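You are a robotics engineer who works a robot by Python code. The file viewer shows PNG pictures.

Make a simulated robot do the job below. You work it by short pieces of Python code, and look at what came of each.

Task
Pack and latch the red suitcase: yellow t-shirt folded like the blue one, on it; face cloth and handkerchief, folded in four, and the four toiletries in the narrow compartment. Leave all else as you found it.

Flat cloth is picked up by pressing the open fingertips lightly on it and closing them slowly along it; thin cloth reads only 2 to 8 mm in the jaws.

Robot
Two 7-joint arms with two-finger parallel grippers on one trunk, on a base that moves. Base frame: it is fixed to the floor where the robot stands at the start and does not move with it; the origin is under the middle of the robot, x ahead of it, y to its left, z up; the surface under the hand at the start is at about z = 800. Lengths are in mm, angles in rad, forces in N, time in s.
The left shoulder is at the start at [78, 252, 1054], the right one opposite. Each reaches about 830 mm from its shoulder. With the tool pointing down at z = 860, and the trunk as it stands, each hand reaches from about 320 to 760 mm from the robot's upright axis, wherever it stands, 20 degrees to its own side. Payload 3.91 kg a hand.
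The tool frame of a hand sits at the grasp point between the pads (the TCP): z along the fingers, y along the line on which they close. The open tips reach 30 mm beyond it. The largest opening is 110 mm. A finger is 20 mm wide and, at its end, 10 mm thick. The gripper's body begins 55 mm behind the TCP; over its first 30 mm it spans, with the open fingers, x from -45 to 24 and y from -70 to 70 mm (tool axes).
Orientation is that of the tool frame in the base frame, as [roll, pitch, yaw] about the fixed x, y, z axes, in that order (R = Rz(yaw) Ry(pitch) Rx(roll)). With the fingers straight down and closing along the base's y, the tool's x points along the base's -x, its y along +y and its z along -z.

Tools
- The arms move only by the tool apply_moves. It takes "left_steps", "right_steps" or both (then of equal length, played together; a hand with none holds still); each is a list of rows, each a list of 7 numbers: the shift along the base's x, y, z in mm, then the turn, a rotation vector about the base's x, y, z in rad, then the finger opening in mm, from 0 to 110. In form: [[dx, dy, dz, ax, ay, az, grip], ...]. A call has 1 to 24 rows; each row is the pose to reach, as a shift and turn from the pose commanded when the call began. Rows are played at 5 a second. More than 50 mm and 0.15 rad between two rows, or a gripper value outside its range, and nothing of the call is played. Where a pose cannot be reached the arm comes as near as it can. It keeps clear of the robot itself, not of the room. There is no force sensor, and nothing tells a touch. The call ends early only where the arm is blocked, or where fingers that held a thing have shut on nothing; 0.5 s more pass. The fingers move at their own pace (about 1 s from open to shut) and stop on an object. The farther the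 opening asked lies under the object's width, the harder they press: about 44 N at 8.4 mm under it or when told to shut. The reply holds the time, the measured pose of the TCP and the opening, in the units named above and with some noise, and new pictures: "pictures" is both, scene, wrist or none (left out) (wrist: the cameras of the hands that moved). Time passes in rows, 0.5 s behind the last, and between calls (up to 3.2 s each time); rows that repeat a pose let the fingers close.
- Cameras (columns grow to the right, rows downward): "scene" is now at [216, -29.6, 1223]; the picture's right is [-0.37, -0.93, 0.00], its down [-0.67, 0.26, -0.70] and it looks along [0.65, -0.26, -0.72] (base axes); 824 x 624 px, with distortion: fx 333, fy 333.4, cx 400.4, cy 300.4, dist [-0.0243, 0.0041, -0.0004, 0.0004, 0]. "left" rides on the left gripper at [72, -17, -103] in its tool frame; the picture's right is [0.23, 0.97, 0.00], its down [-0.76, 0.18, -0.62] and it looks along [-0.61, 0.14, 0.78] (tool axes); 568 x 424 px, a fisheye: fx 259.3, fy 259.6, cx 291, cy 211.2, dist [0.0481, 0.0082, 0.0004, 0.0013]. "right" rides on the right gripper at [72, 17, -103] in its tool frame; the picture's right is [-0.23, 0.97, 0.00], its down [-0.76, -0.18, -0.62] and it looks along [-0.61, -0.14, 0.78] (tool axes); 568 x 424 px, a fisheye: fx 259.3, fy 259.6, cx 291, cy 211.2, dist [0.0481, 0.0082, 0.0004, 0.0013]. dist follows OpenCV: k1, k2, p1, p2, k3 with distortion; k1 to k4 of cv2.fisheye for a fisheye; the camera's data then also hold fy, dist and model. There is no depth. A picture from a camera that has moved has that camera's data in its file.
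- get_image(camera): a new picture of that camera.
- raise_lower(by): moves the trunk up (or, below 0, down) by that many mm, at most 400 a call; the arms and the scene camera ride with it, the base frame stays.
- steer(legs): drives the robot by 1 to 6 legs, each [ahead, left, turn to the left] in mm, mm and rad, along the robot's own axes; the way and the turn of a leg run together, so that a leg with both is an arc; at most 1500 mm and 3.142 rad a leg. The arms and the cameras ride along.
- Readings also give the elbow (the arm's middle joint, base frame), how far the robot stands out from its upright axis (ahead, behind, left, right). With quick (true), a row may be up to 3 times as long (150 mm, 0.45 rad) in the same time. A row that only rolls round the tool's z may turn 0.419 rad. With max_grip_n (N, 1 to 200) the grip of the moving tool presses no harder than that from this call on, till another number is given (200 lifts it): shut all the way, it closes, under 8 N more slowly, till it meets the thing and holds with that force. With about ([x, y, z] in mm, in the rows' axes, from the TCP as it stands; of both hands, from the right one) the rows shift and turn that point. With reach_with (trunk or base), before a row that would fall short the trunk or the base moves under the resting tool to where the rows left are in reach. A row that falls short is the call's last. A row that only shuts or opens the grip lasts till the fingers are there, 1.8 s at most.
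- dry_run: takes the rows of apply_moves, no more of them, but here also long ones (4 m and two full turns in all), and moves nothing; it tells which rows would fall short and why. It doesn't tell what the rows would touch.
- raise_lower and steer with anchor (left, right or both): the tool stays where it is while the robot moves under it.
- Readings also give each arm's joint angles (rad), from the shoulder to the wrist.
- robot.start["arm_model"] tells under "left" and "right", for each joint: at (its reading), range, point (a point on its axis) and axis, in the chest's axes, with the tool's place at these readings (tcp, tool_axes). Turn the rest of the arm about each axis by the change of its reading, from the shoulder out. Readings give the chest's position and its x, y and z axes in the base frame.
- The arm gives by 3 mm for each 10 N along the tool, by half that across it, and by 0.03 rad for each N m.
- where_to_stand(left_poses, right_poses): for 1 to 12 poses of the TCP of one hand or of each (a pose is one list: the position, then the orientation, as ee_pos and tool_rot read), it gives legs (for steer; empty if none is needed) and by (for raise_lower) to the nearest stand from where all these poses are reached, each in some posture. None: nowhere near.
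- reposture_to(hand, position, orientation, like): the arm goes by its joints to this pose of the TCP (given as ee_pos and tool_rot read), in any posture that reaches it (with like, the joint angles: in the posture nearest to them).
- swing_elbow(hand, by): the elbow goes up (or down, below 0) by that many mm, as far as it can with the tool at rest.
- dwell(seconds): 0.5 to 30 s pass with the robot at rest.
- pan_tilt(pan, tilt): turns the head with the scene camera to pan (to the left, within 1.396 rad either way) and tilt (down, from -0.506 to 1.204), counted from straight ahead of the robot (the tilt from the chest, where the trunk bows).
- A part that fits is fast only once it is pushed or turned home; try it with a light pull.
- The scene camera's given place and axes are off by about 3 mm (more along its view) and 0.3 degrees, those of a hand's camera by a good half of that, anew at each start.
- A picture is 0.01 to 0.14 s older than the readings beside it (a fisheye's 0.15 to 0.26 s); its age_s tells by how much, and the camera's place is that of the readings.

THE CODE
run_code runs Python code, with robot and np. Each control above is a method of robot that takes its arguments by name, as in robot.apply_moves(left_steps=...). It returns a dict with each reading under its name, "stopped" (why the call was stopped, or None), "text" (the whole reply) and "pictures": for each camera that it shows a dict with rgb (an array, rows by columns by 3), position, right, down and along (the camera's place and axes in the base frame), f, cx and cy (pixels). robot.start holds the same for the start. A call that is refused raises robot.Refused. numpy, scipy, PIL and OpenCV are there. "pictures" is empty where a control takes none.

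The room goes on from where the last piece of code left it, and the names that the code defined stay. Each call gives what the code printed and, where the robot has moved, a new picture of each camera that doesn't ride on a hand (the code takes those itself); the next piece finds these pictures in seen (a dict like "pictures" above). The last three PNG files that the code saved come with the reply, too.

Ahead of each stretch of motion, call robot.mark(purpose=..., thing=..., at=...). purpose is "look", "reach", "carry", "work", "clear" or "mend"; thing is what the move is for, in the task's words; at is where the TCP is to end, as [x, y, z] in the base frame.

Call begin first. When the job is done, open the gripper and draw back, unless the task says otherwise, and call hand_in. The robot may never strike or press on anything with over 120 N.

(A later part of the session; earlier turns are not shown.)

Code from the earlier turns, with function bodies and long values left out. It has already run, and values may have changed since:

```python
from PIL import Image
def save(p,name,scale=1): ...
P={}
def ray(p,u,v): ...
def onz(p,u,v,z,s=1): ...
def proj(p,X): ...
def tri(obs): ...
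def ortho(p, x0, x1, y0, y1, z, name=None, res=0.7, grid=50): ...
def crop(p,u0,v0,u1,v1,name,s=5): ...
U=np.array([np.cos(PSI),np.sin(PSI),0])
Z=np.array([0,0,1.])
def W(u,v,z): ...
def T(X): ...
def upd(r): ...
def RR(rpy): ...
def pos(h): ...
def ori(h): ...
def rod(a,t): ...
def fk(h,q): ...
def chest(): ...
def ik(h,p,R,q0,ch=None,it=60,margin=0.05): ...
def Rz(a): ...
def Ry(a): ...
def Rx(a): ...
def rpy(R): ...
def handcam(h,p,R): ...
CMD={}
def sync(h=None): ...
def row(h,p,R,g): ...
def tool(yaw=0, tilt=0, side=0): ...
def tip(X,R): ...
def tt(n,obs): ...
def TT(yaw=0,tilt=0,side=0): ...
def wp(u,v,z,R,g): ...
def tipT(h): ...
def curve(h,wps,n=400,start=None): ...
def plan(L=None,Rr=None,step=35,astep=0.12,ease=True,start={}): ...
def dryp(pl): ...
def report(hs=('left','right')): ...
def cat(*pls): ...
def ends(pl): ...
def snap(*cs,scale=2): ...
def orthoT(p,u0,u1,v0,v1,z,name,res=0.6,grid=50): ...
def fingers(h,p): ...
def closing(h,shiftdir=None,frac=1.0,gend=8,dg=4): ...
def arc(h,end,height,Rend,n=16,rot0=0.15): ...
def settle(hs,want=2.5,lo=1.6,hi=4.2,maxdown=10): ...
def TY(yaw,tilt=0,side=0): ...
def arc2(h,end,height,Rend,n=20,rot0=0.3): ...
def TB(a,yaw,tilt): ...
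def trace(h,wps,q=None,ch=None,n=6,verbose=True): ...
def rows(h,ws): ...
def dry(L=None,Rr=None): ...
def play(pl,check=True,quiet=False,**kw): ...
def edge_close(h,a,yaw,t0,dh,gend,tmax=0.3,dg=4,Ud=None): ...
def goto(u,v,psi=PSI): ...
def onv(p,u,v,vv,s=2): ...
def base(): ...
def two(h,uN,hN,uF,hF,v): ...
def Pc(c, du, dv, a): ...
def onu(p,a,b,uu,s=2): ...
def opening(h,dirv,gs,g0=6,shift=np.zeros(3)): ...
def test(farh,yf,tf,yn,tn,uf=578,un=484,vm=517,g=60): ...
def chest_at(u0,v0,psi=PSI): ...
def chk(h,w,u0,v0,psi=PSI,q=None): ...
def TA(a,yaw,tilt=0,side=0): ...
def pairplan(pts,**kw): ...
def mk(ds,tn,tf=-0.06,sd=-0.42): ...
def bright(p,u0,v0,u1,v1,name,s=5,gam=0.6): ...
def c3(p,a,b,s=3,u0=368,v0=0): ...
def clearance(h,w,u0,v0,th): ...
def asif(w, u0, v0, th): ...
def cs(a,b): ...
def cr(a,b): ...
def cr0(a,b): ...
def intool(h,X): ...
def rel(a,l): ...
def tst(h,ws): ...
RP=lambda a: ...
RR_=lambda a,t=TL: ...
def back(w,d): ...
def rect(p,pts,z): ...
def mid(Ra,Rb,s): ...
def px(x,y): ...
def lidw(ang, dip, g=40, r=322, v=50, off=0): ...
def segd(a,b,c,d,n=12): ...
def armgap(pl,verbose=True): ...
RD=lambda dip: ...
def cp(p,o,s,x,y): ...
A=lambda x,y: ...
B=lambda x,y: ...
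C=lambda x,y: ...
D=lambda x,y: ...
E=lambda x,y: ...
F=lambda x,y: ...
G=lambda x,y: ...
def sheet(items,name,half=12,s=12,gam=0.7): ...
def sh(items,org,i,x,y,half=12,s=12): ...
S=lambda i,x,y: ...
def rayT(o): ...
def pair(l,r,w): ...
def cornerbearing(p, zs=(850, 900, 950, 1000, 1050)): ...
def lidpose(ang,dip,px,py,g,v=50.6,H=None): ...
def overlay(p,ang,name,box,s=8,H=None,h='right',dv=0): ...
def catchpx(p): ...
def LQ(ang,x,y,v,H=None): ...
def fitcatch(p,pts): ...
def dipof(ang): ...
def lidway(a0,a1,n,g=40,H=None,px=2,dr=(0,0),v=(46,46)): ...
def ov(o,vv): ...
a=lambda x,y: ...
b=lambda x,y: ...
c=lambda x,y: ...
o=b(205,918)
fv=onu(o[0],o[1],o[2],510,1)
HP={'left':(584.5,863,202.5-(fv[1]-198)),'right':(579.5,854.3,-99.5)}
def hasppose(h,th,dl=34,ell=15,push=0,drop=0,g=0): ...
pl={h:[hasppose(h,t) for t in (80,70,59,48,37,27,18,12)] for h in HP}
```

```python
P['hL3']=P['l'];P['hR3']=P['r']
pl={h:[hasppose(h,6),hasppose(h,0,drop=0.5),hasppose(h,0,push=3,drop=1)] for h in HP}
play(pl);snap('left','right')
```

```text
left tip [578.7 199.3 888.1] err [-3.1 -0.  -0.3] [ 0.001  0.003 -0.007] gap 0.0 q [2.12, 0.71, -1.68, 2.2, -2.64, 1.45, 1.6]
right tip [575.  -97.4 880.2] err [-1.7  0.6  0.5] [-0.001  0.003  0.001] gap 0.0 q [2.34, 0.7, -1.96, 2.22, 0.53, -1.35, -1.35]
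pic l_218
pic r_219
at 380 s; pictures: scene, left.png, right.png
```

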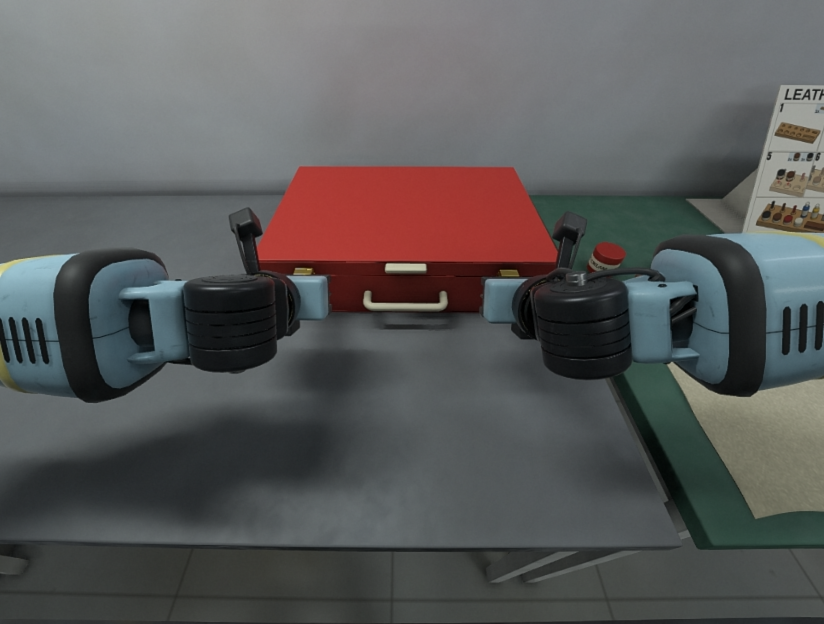

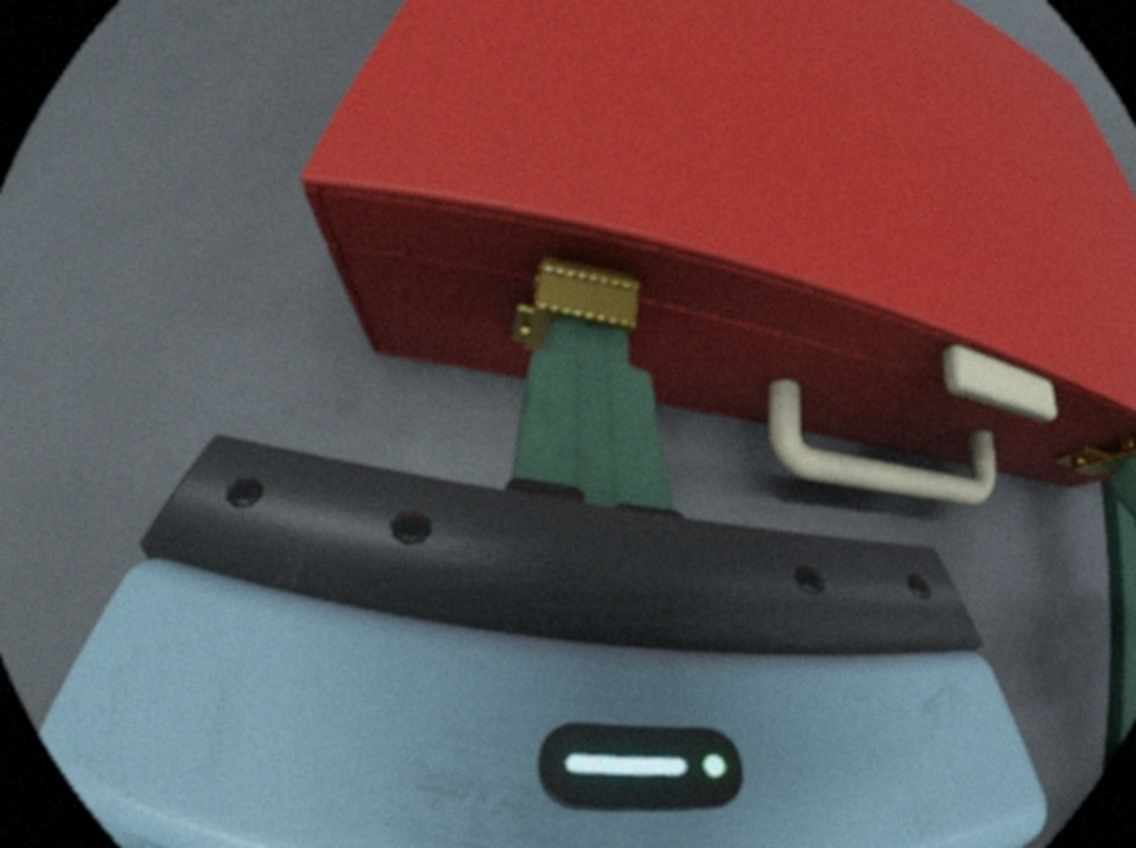

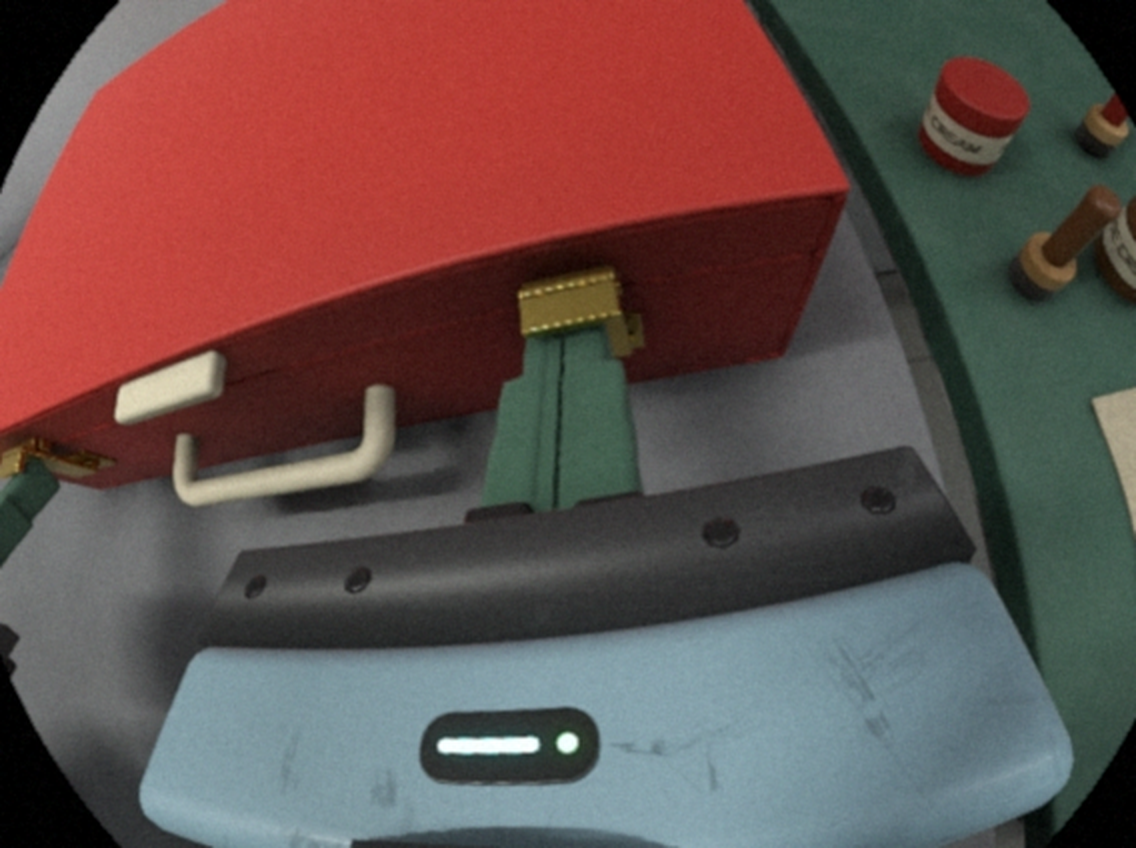

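```python
P['hL4']=P['l'];P['hR4']=P['r']
robot.mark(purpose='clear',thing='suitcase latches',at=(CMD['right'][0]-45*U).round().tolist())
pl={h:[(CMD[h][0]-d*U-dz*Z,CMD[h][1],0) for d,dz in((10,1.5),(28,1),(48,-3))] for h in HP}
play(pl);snap('left','right','scene')
bright(P['s'],280,255,530,320,'a.png',6,0.6)
```

```text
left tip [533.4 199.9 891.2] err [-0.3  0.5 -0.3] [ 0.001  0.    -0.004] gap 0.0 q [2.12, 0.72, -1.69, 2.36, -2.65, 1.57, 1.67]
right tip [529.2 -98.1 882.4] err [ 0.4 -0.  -0.4] [-0.     0.001 -0.001] gap 0.0 q [2.36, 0.71, -1.98, 2.38, 0.51, -1.47, -1.28]
pic l_220
pic r_221
pic s_222
at 381 s; pictures: scene, right.png, scene.png, a.png
```

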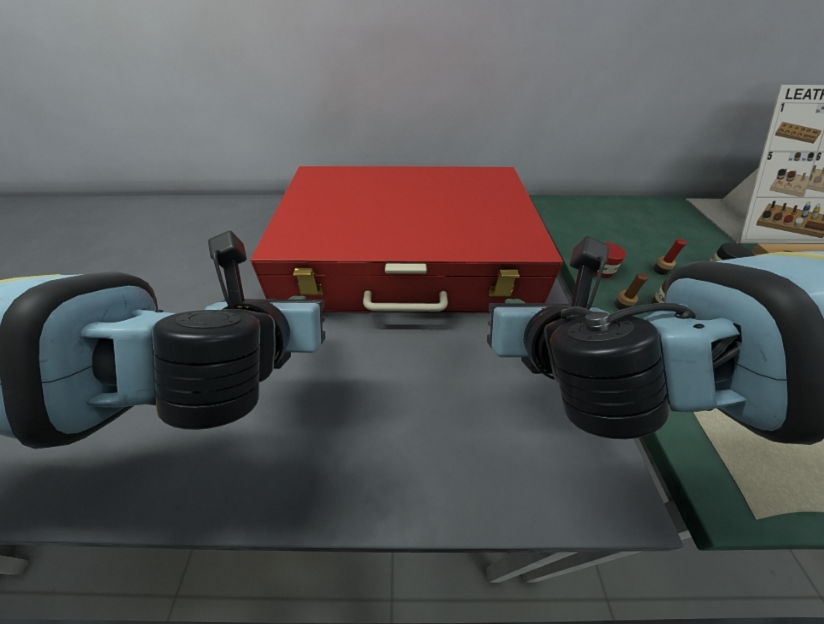

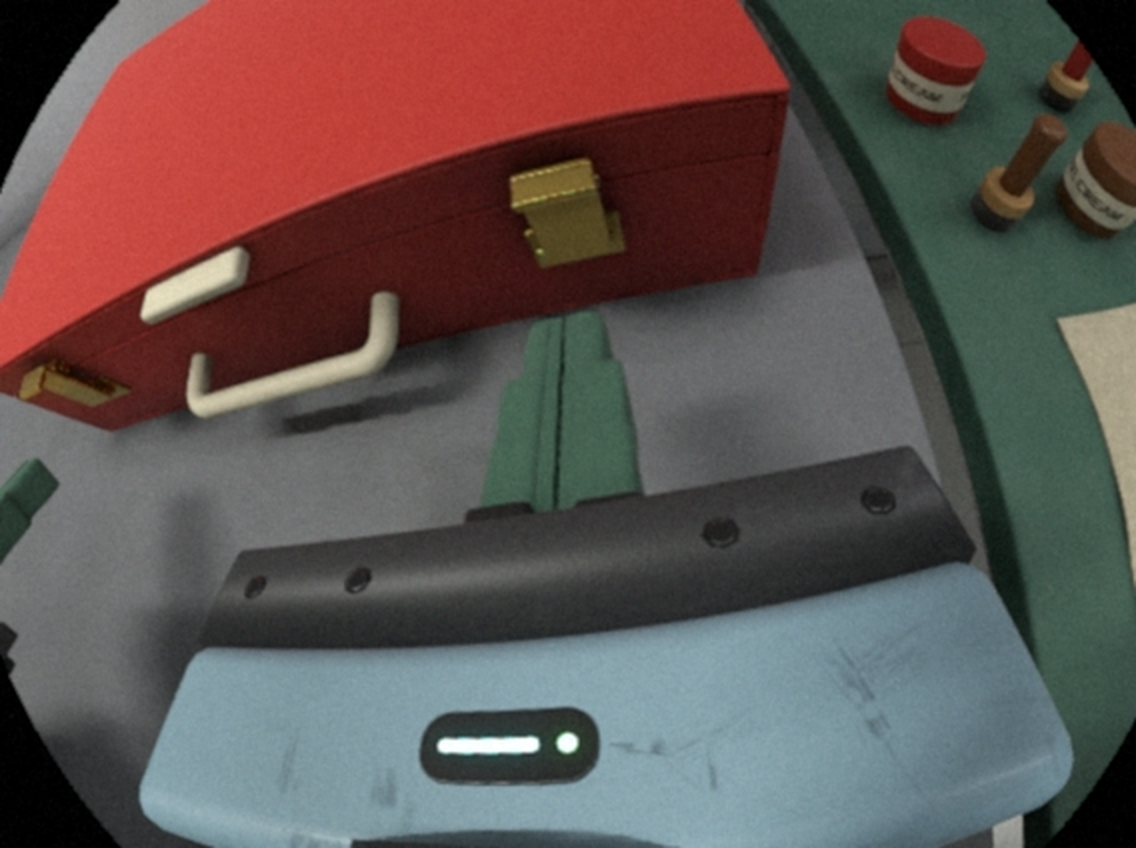

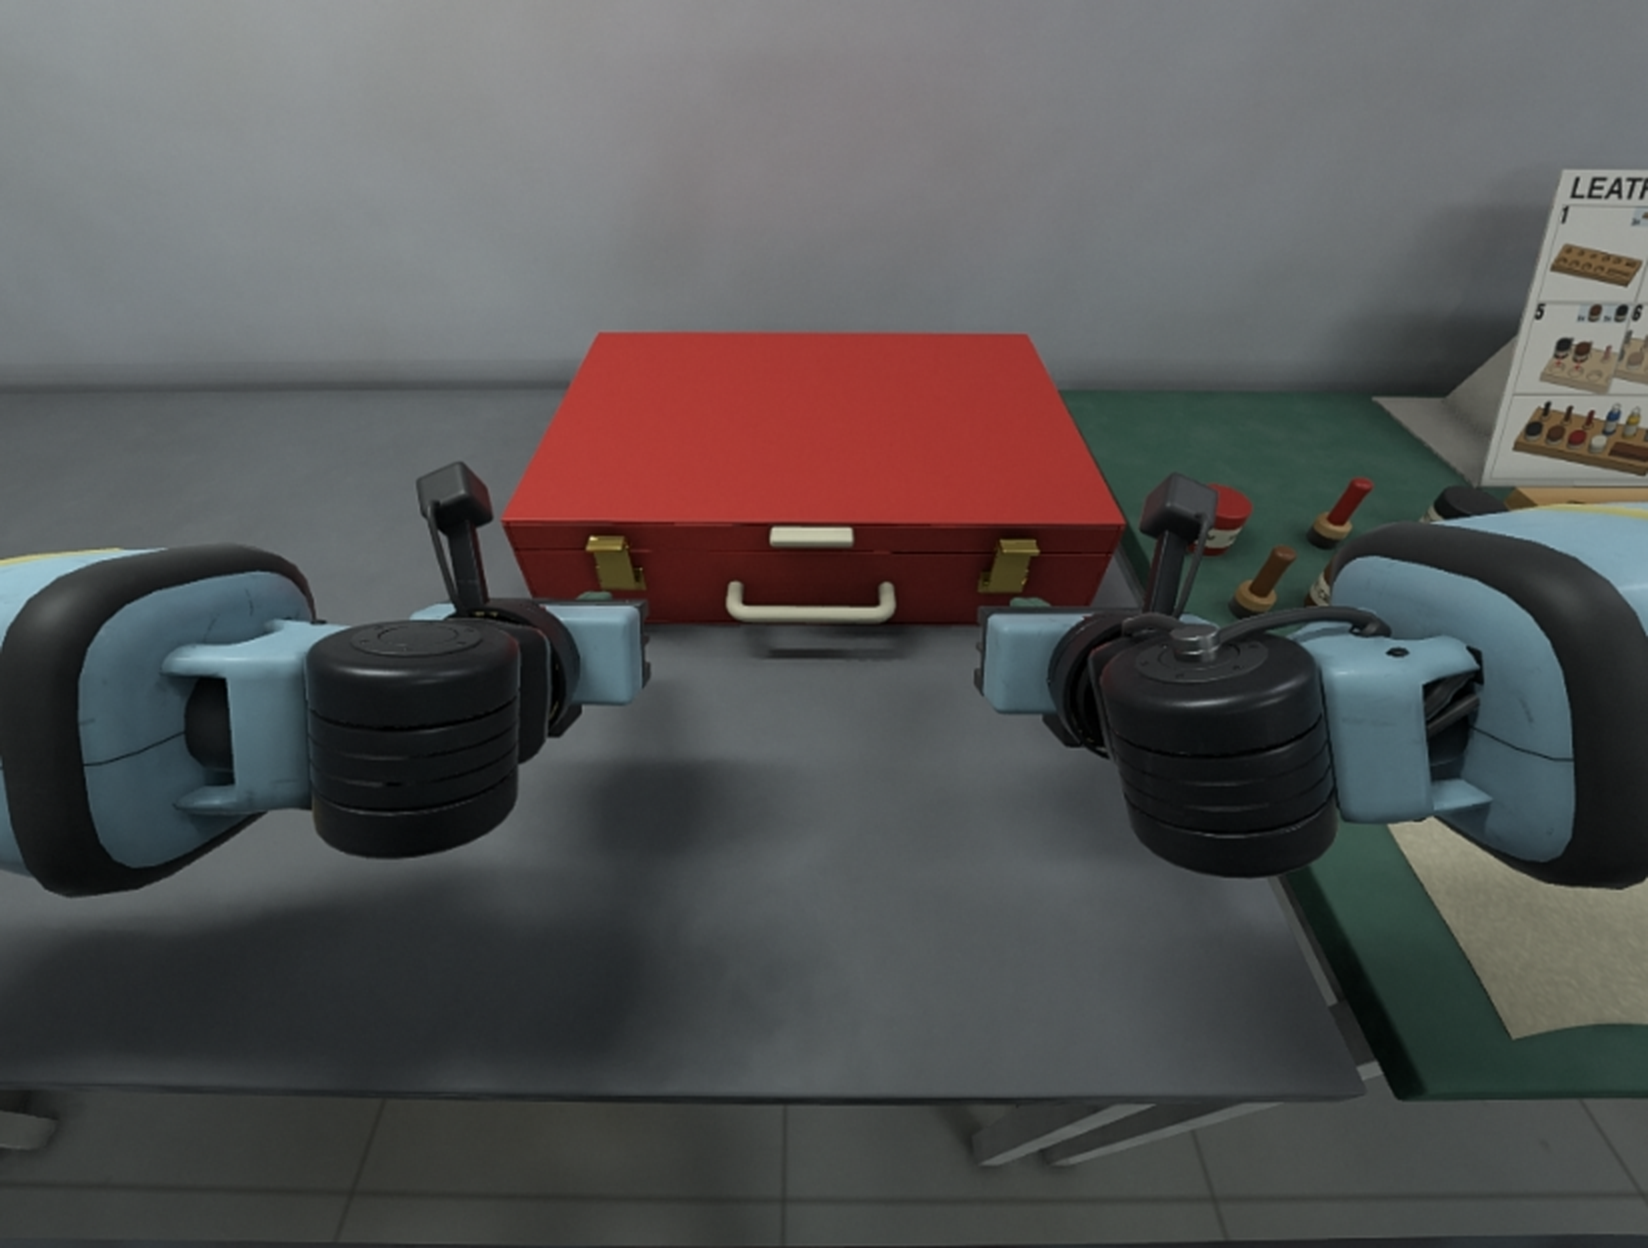

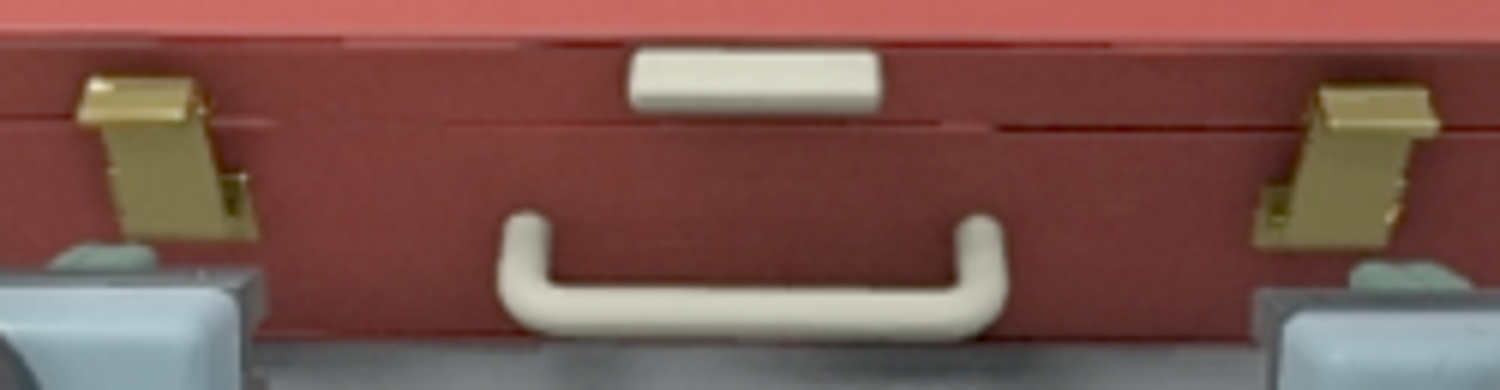

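```python
P['hL5']=P['l'];P['hR5']=P['r'];P['latched']=P['s']
bright(P['r'],0,165,80,220,'a.png',14,0.6)
bright(P['l'],500,160,568,225,'b.png',14,0.55)
A1=(255*(P['l']['rgb'][60:150,255:335]/255.)**0.65).astype(np.uint8);A2=(255*(P['r']['rgb'][60:150,240:320]/255.)**0.65).astype(np.uint8)
Image.fromarray(np.hstack([A1,A2])).resize((1280,720),Image.BICUBIC).save('c.png')
```

```text
at 381 s; pictures: a.png, b.png, c.png
```

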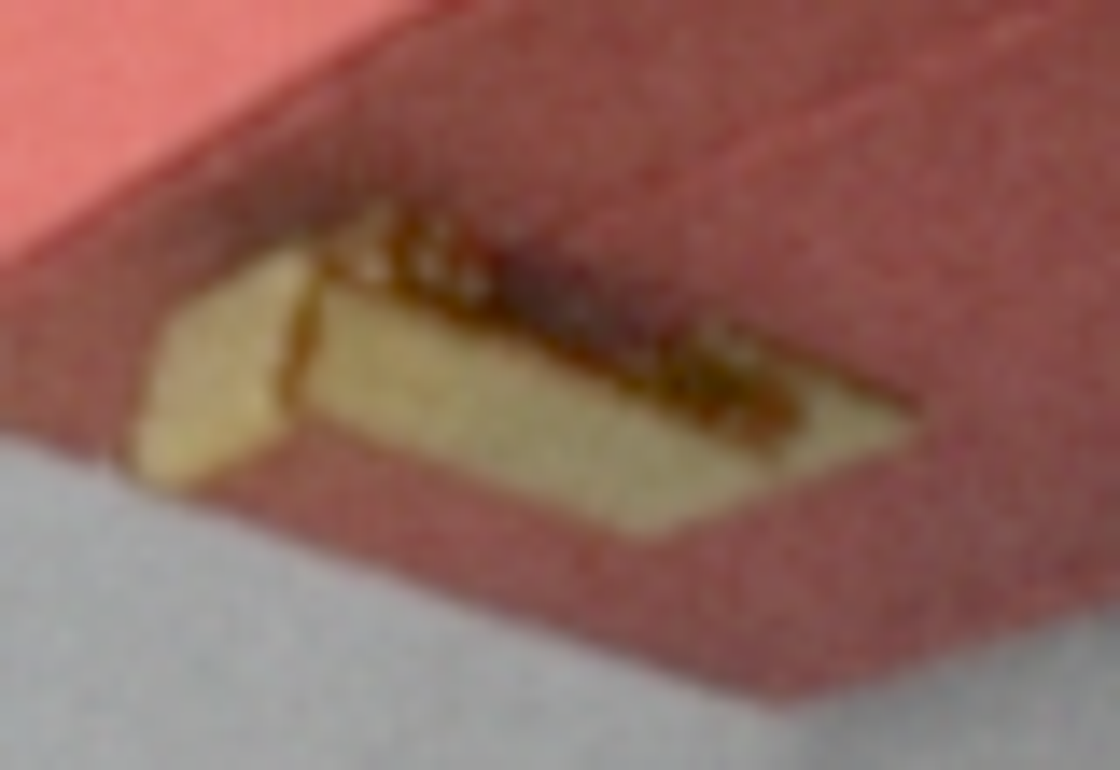

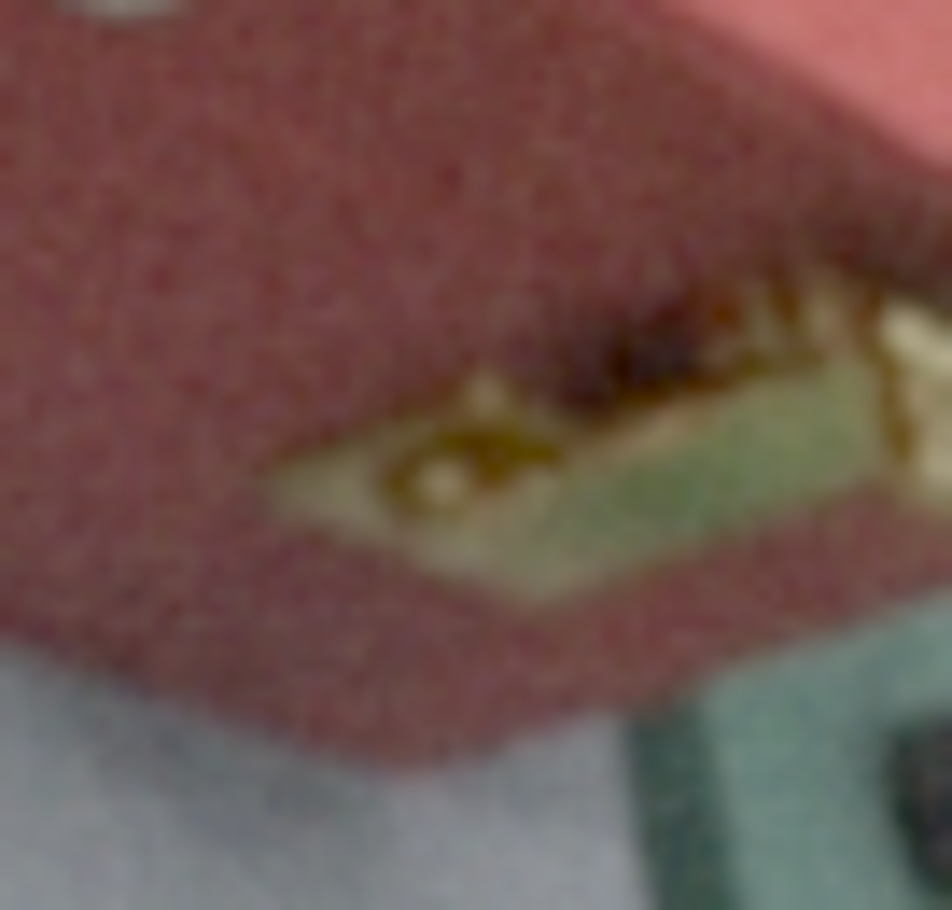

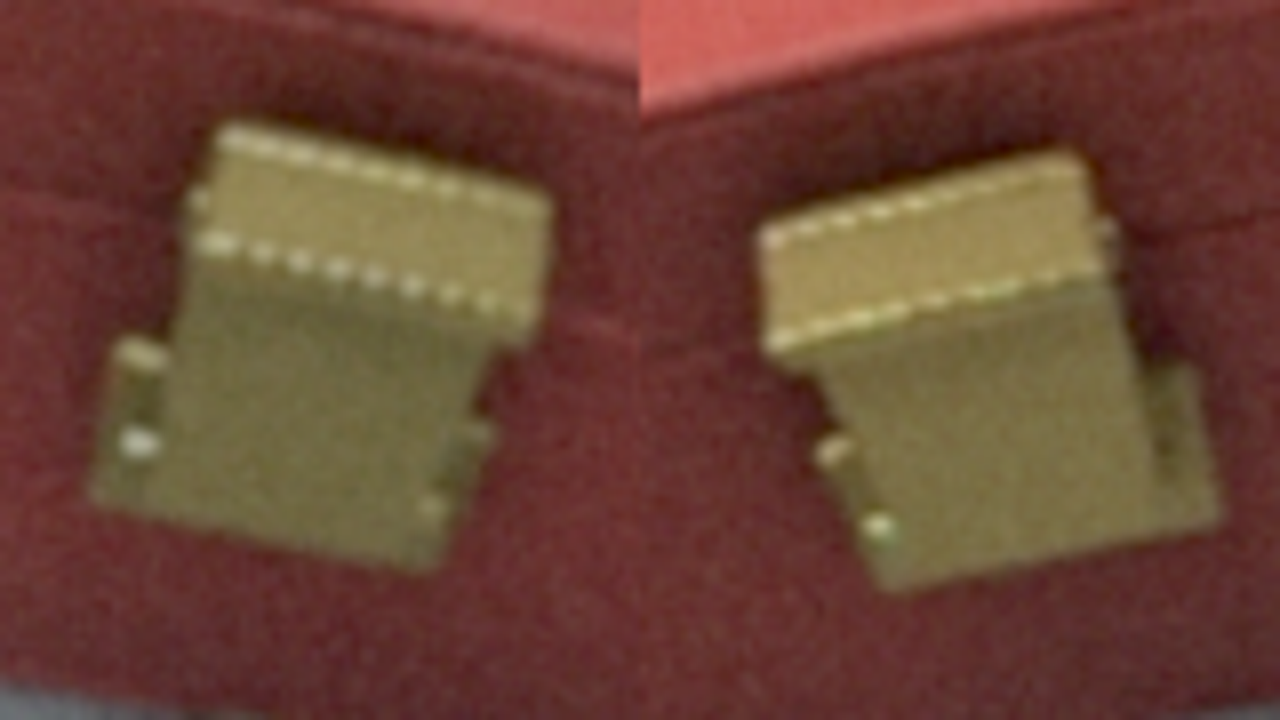

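```python
bright(P['r'],60,115,135,170,'a.png',14,0.8)
p=P['r']
for x,y in ((150,322),(243,283),(143,296),(232,255)): print([onu(p,x,y,uu) for uu in (574,578,582)])
print('lid top edge',[onu(p,400,168,uu) for uu in (586,590,594)])
```

```text
[array([574. ,  77.3, 902.3]), array([578. ,  84. , 898.3]), array([582. ,  90.6, 894.3])]
[array([574. ,  21.3, 901.1]), array([578. ,  26. , 897.1]), array([582. ,  30.8, 893. ])]
[array([574. ,  62.8, 917. ]), array([578. ,  69. , 913.5]), array([582. ,  75.2, 910. ])]
[array([574. ,  12.8, 916. ]), array([578. ,  17.2, 912.5]), array([582. ,  21.6, 908.9])]
lid top edge [array([586. , -52.5, 913.8]), array([590. , -50.6, 910.5]), array([594. , -48.6, 907.3])]
at 381 s; pictures: a.png
```

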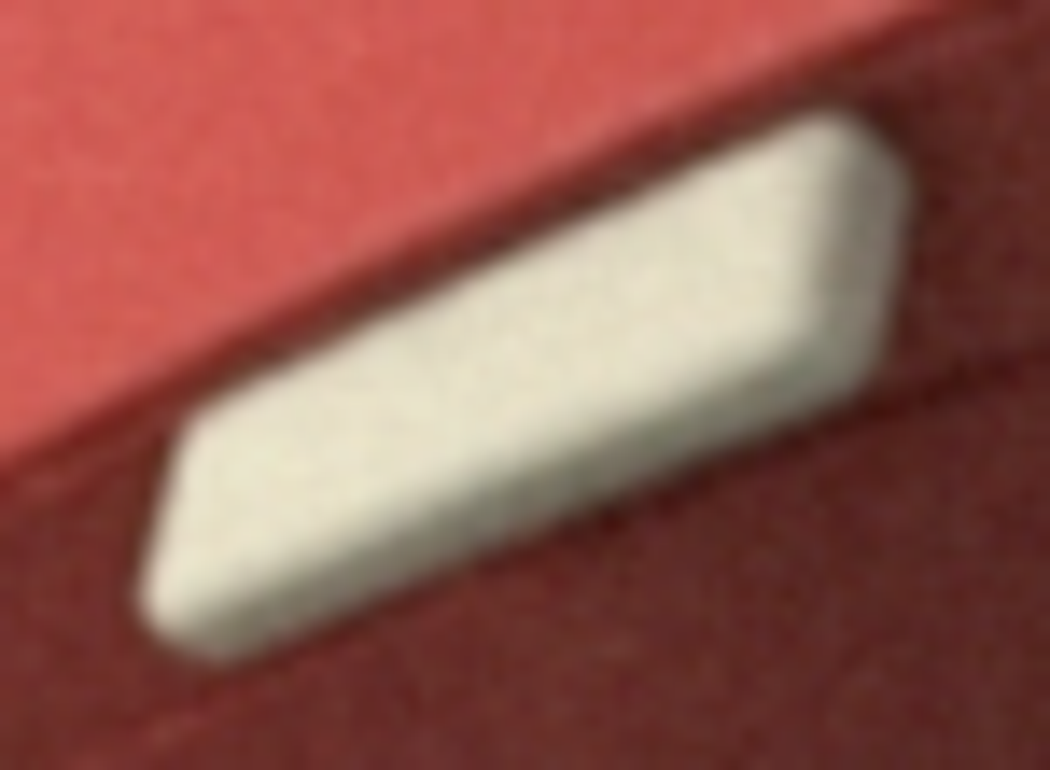

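```python
L=[wp(520,250,915,RD(41),45),wp(505,310,950,RD(50),90),wp(505,310,950,RD(50),90)]
Rr=[wp(532,-35,881,RD(34),0),wp(556,44,879,RD(34),0),wp(580,48,879,RD(34),0)]
pl=plan(L,Rr,step=30,astep=0.1);print(dryp(pl),len(pl['left']),armgap(pl,False))
robot.mark(purpose='work',thing='suitcase lid (light pull to check the latches)',at=wp(580,48,888.5,RD(34),0)[0].round().tolist())
pl=cat(pl,{'left':[L[-1]]*2,'right':[wp(580,48,884,RD(34),0),wp(580,48,888.5,RD(34),0)]})
play(pl);snap('left','right','scene');bright(P['s'],240,250,400,325,'a.png',8,0.6)
```

```text
every row is in reach 7 261.9945309724799
left tip [505.  310.2 949.7] err [ 0.   0.1 -0.3] [0.001 0.    0.   ] gap 89.9 q [2.32, 1.1, -1.54, 2.37, -2.05, 1.44, 1.28]
right tip [580.6  48.1 886.5] err [ 0.6  0.1 -1.9] [-0.003  0.004 -0.001] gap 0.0 q [2.27, 0.25, -1.85, 1.95, 0.64, -1.51, -1.28]
pic l_223
pic r_224
pic s_225
at 383 s; pictures: scene, right.png, scene.png, a.png
```

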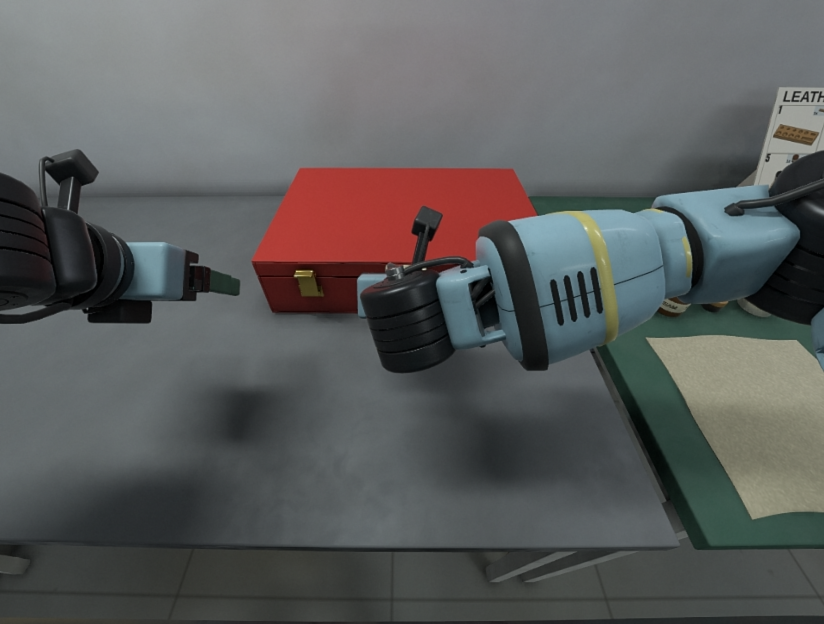

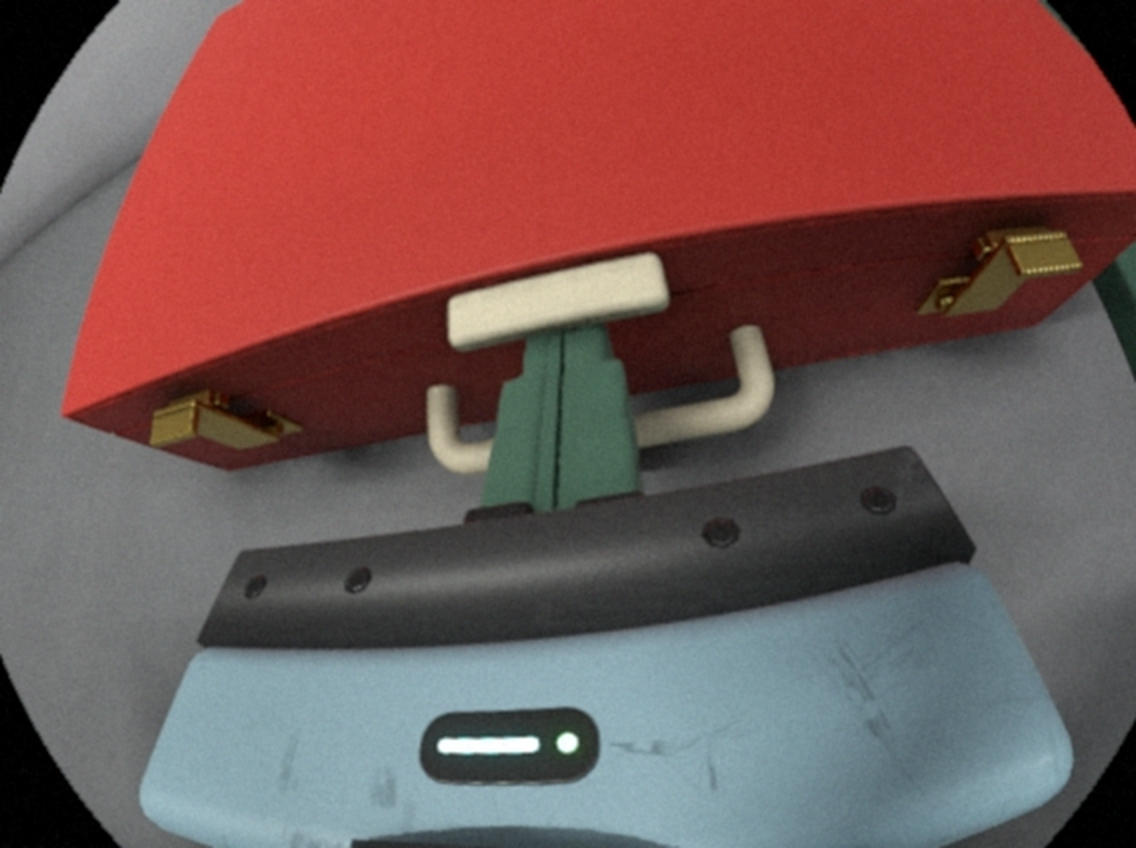

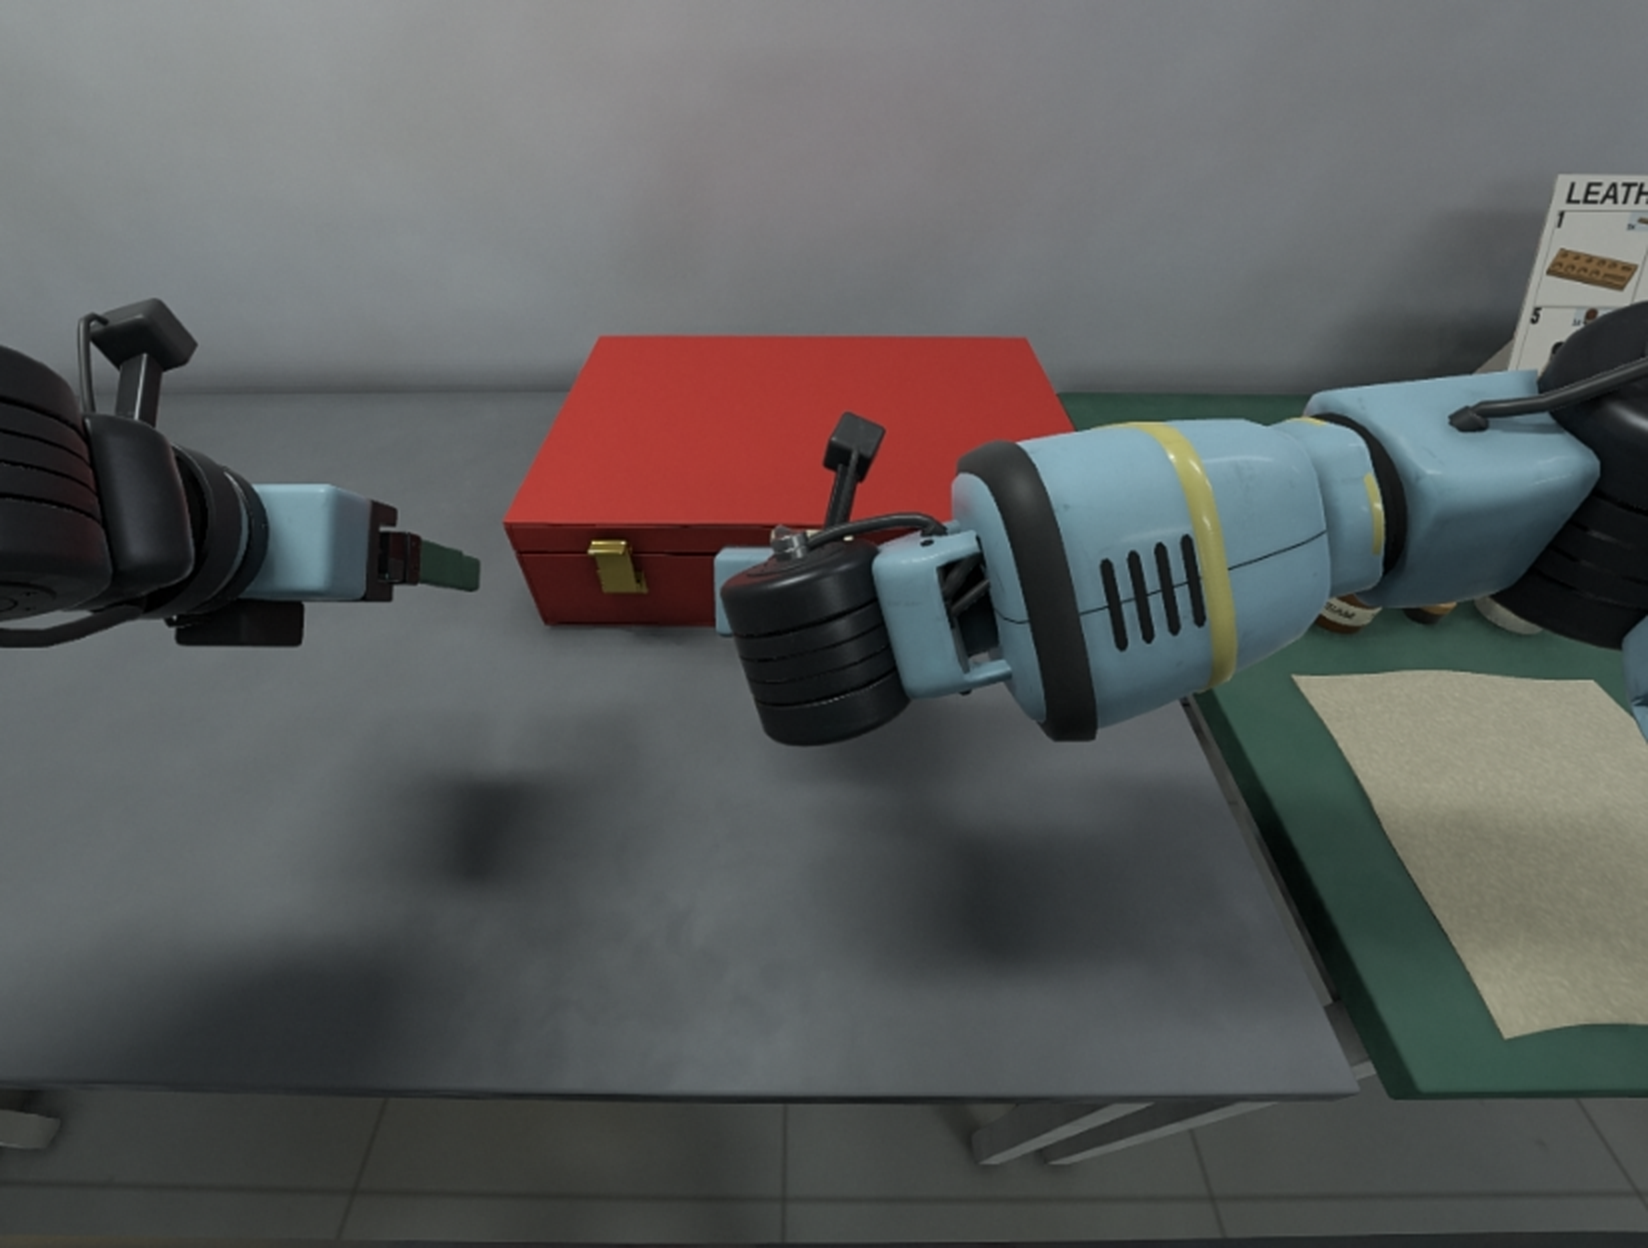

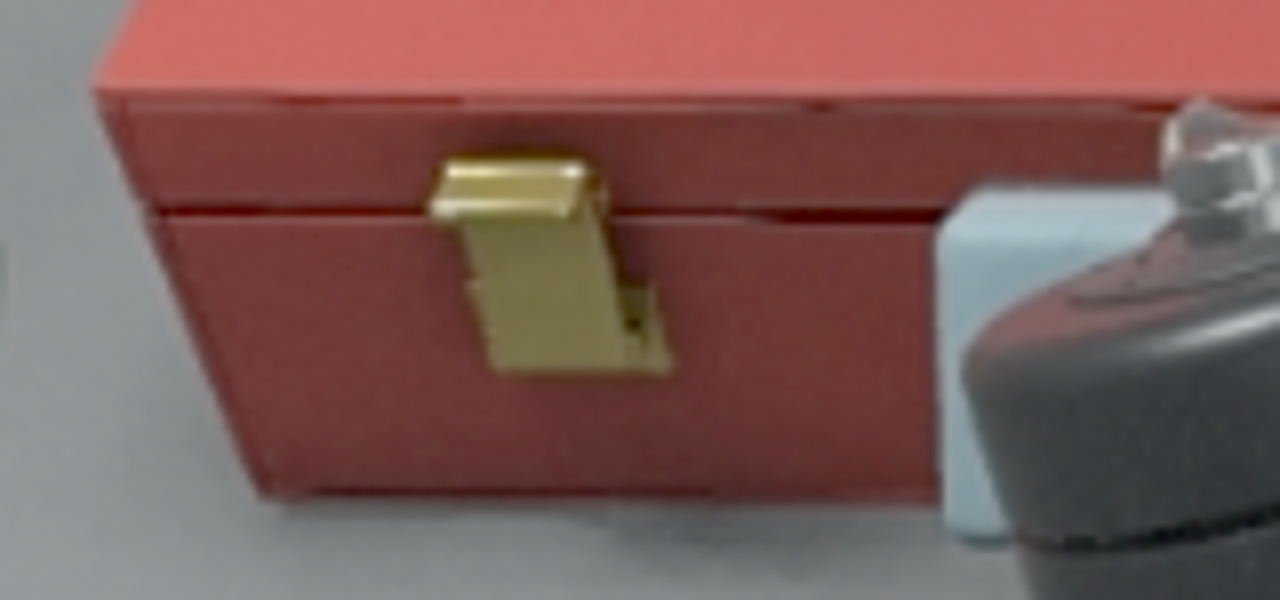

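```python
fin=wp(505,-170,950,RD(50),90)
robot.mark(purpose='clear',thing='suitcase',at=fin[0].round().tolist())
first=wp(574,48,882,RD(34),0)
pl=plan(None,[wp(545,35,885,RD(35),10),wp(515,-60,920,RD(43),60),fin],step=35,astep=0.1,start={'right':first})
pl=cat({'right':[first]},pl)
play(pl);snap('left','right','scene');bright(P['s'],240,245,575,330,'a.png',5,0.6)
```

```text
right tip [ 505.2 -169.8  949.6] err [ 0.2  0.1 -0.5] [ 0.004 -0.003  0.004] gap 90.3 q [2.5, 1.02, -1.74, 2.37, 1.11, -1.38, -1.73]
pic l_226
pic r_227
pic s_228
at 386 s; pictures: scene, right.png, scene.png, a.png
```

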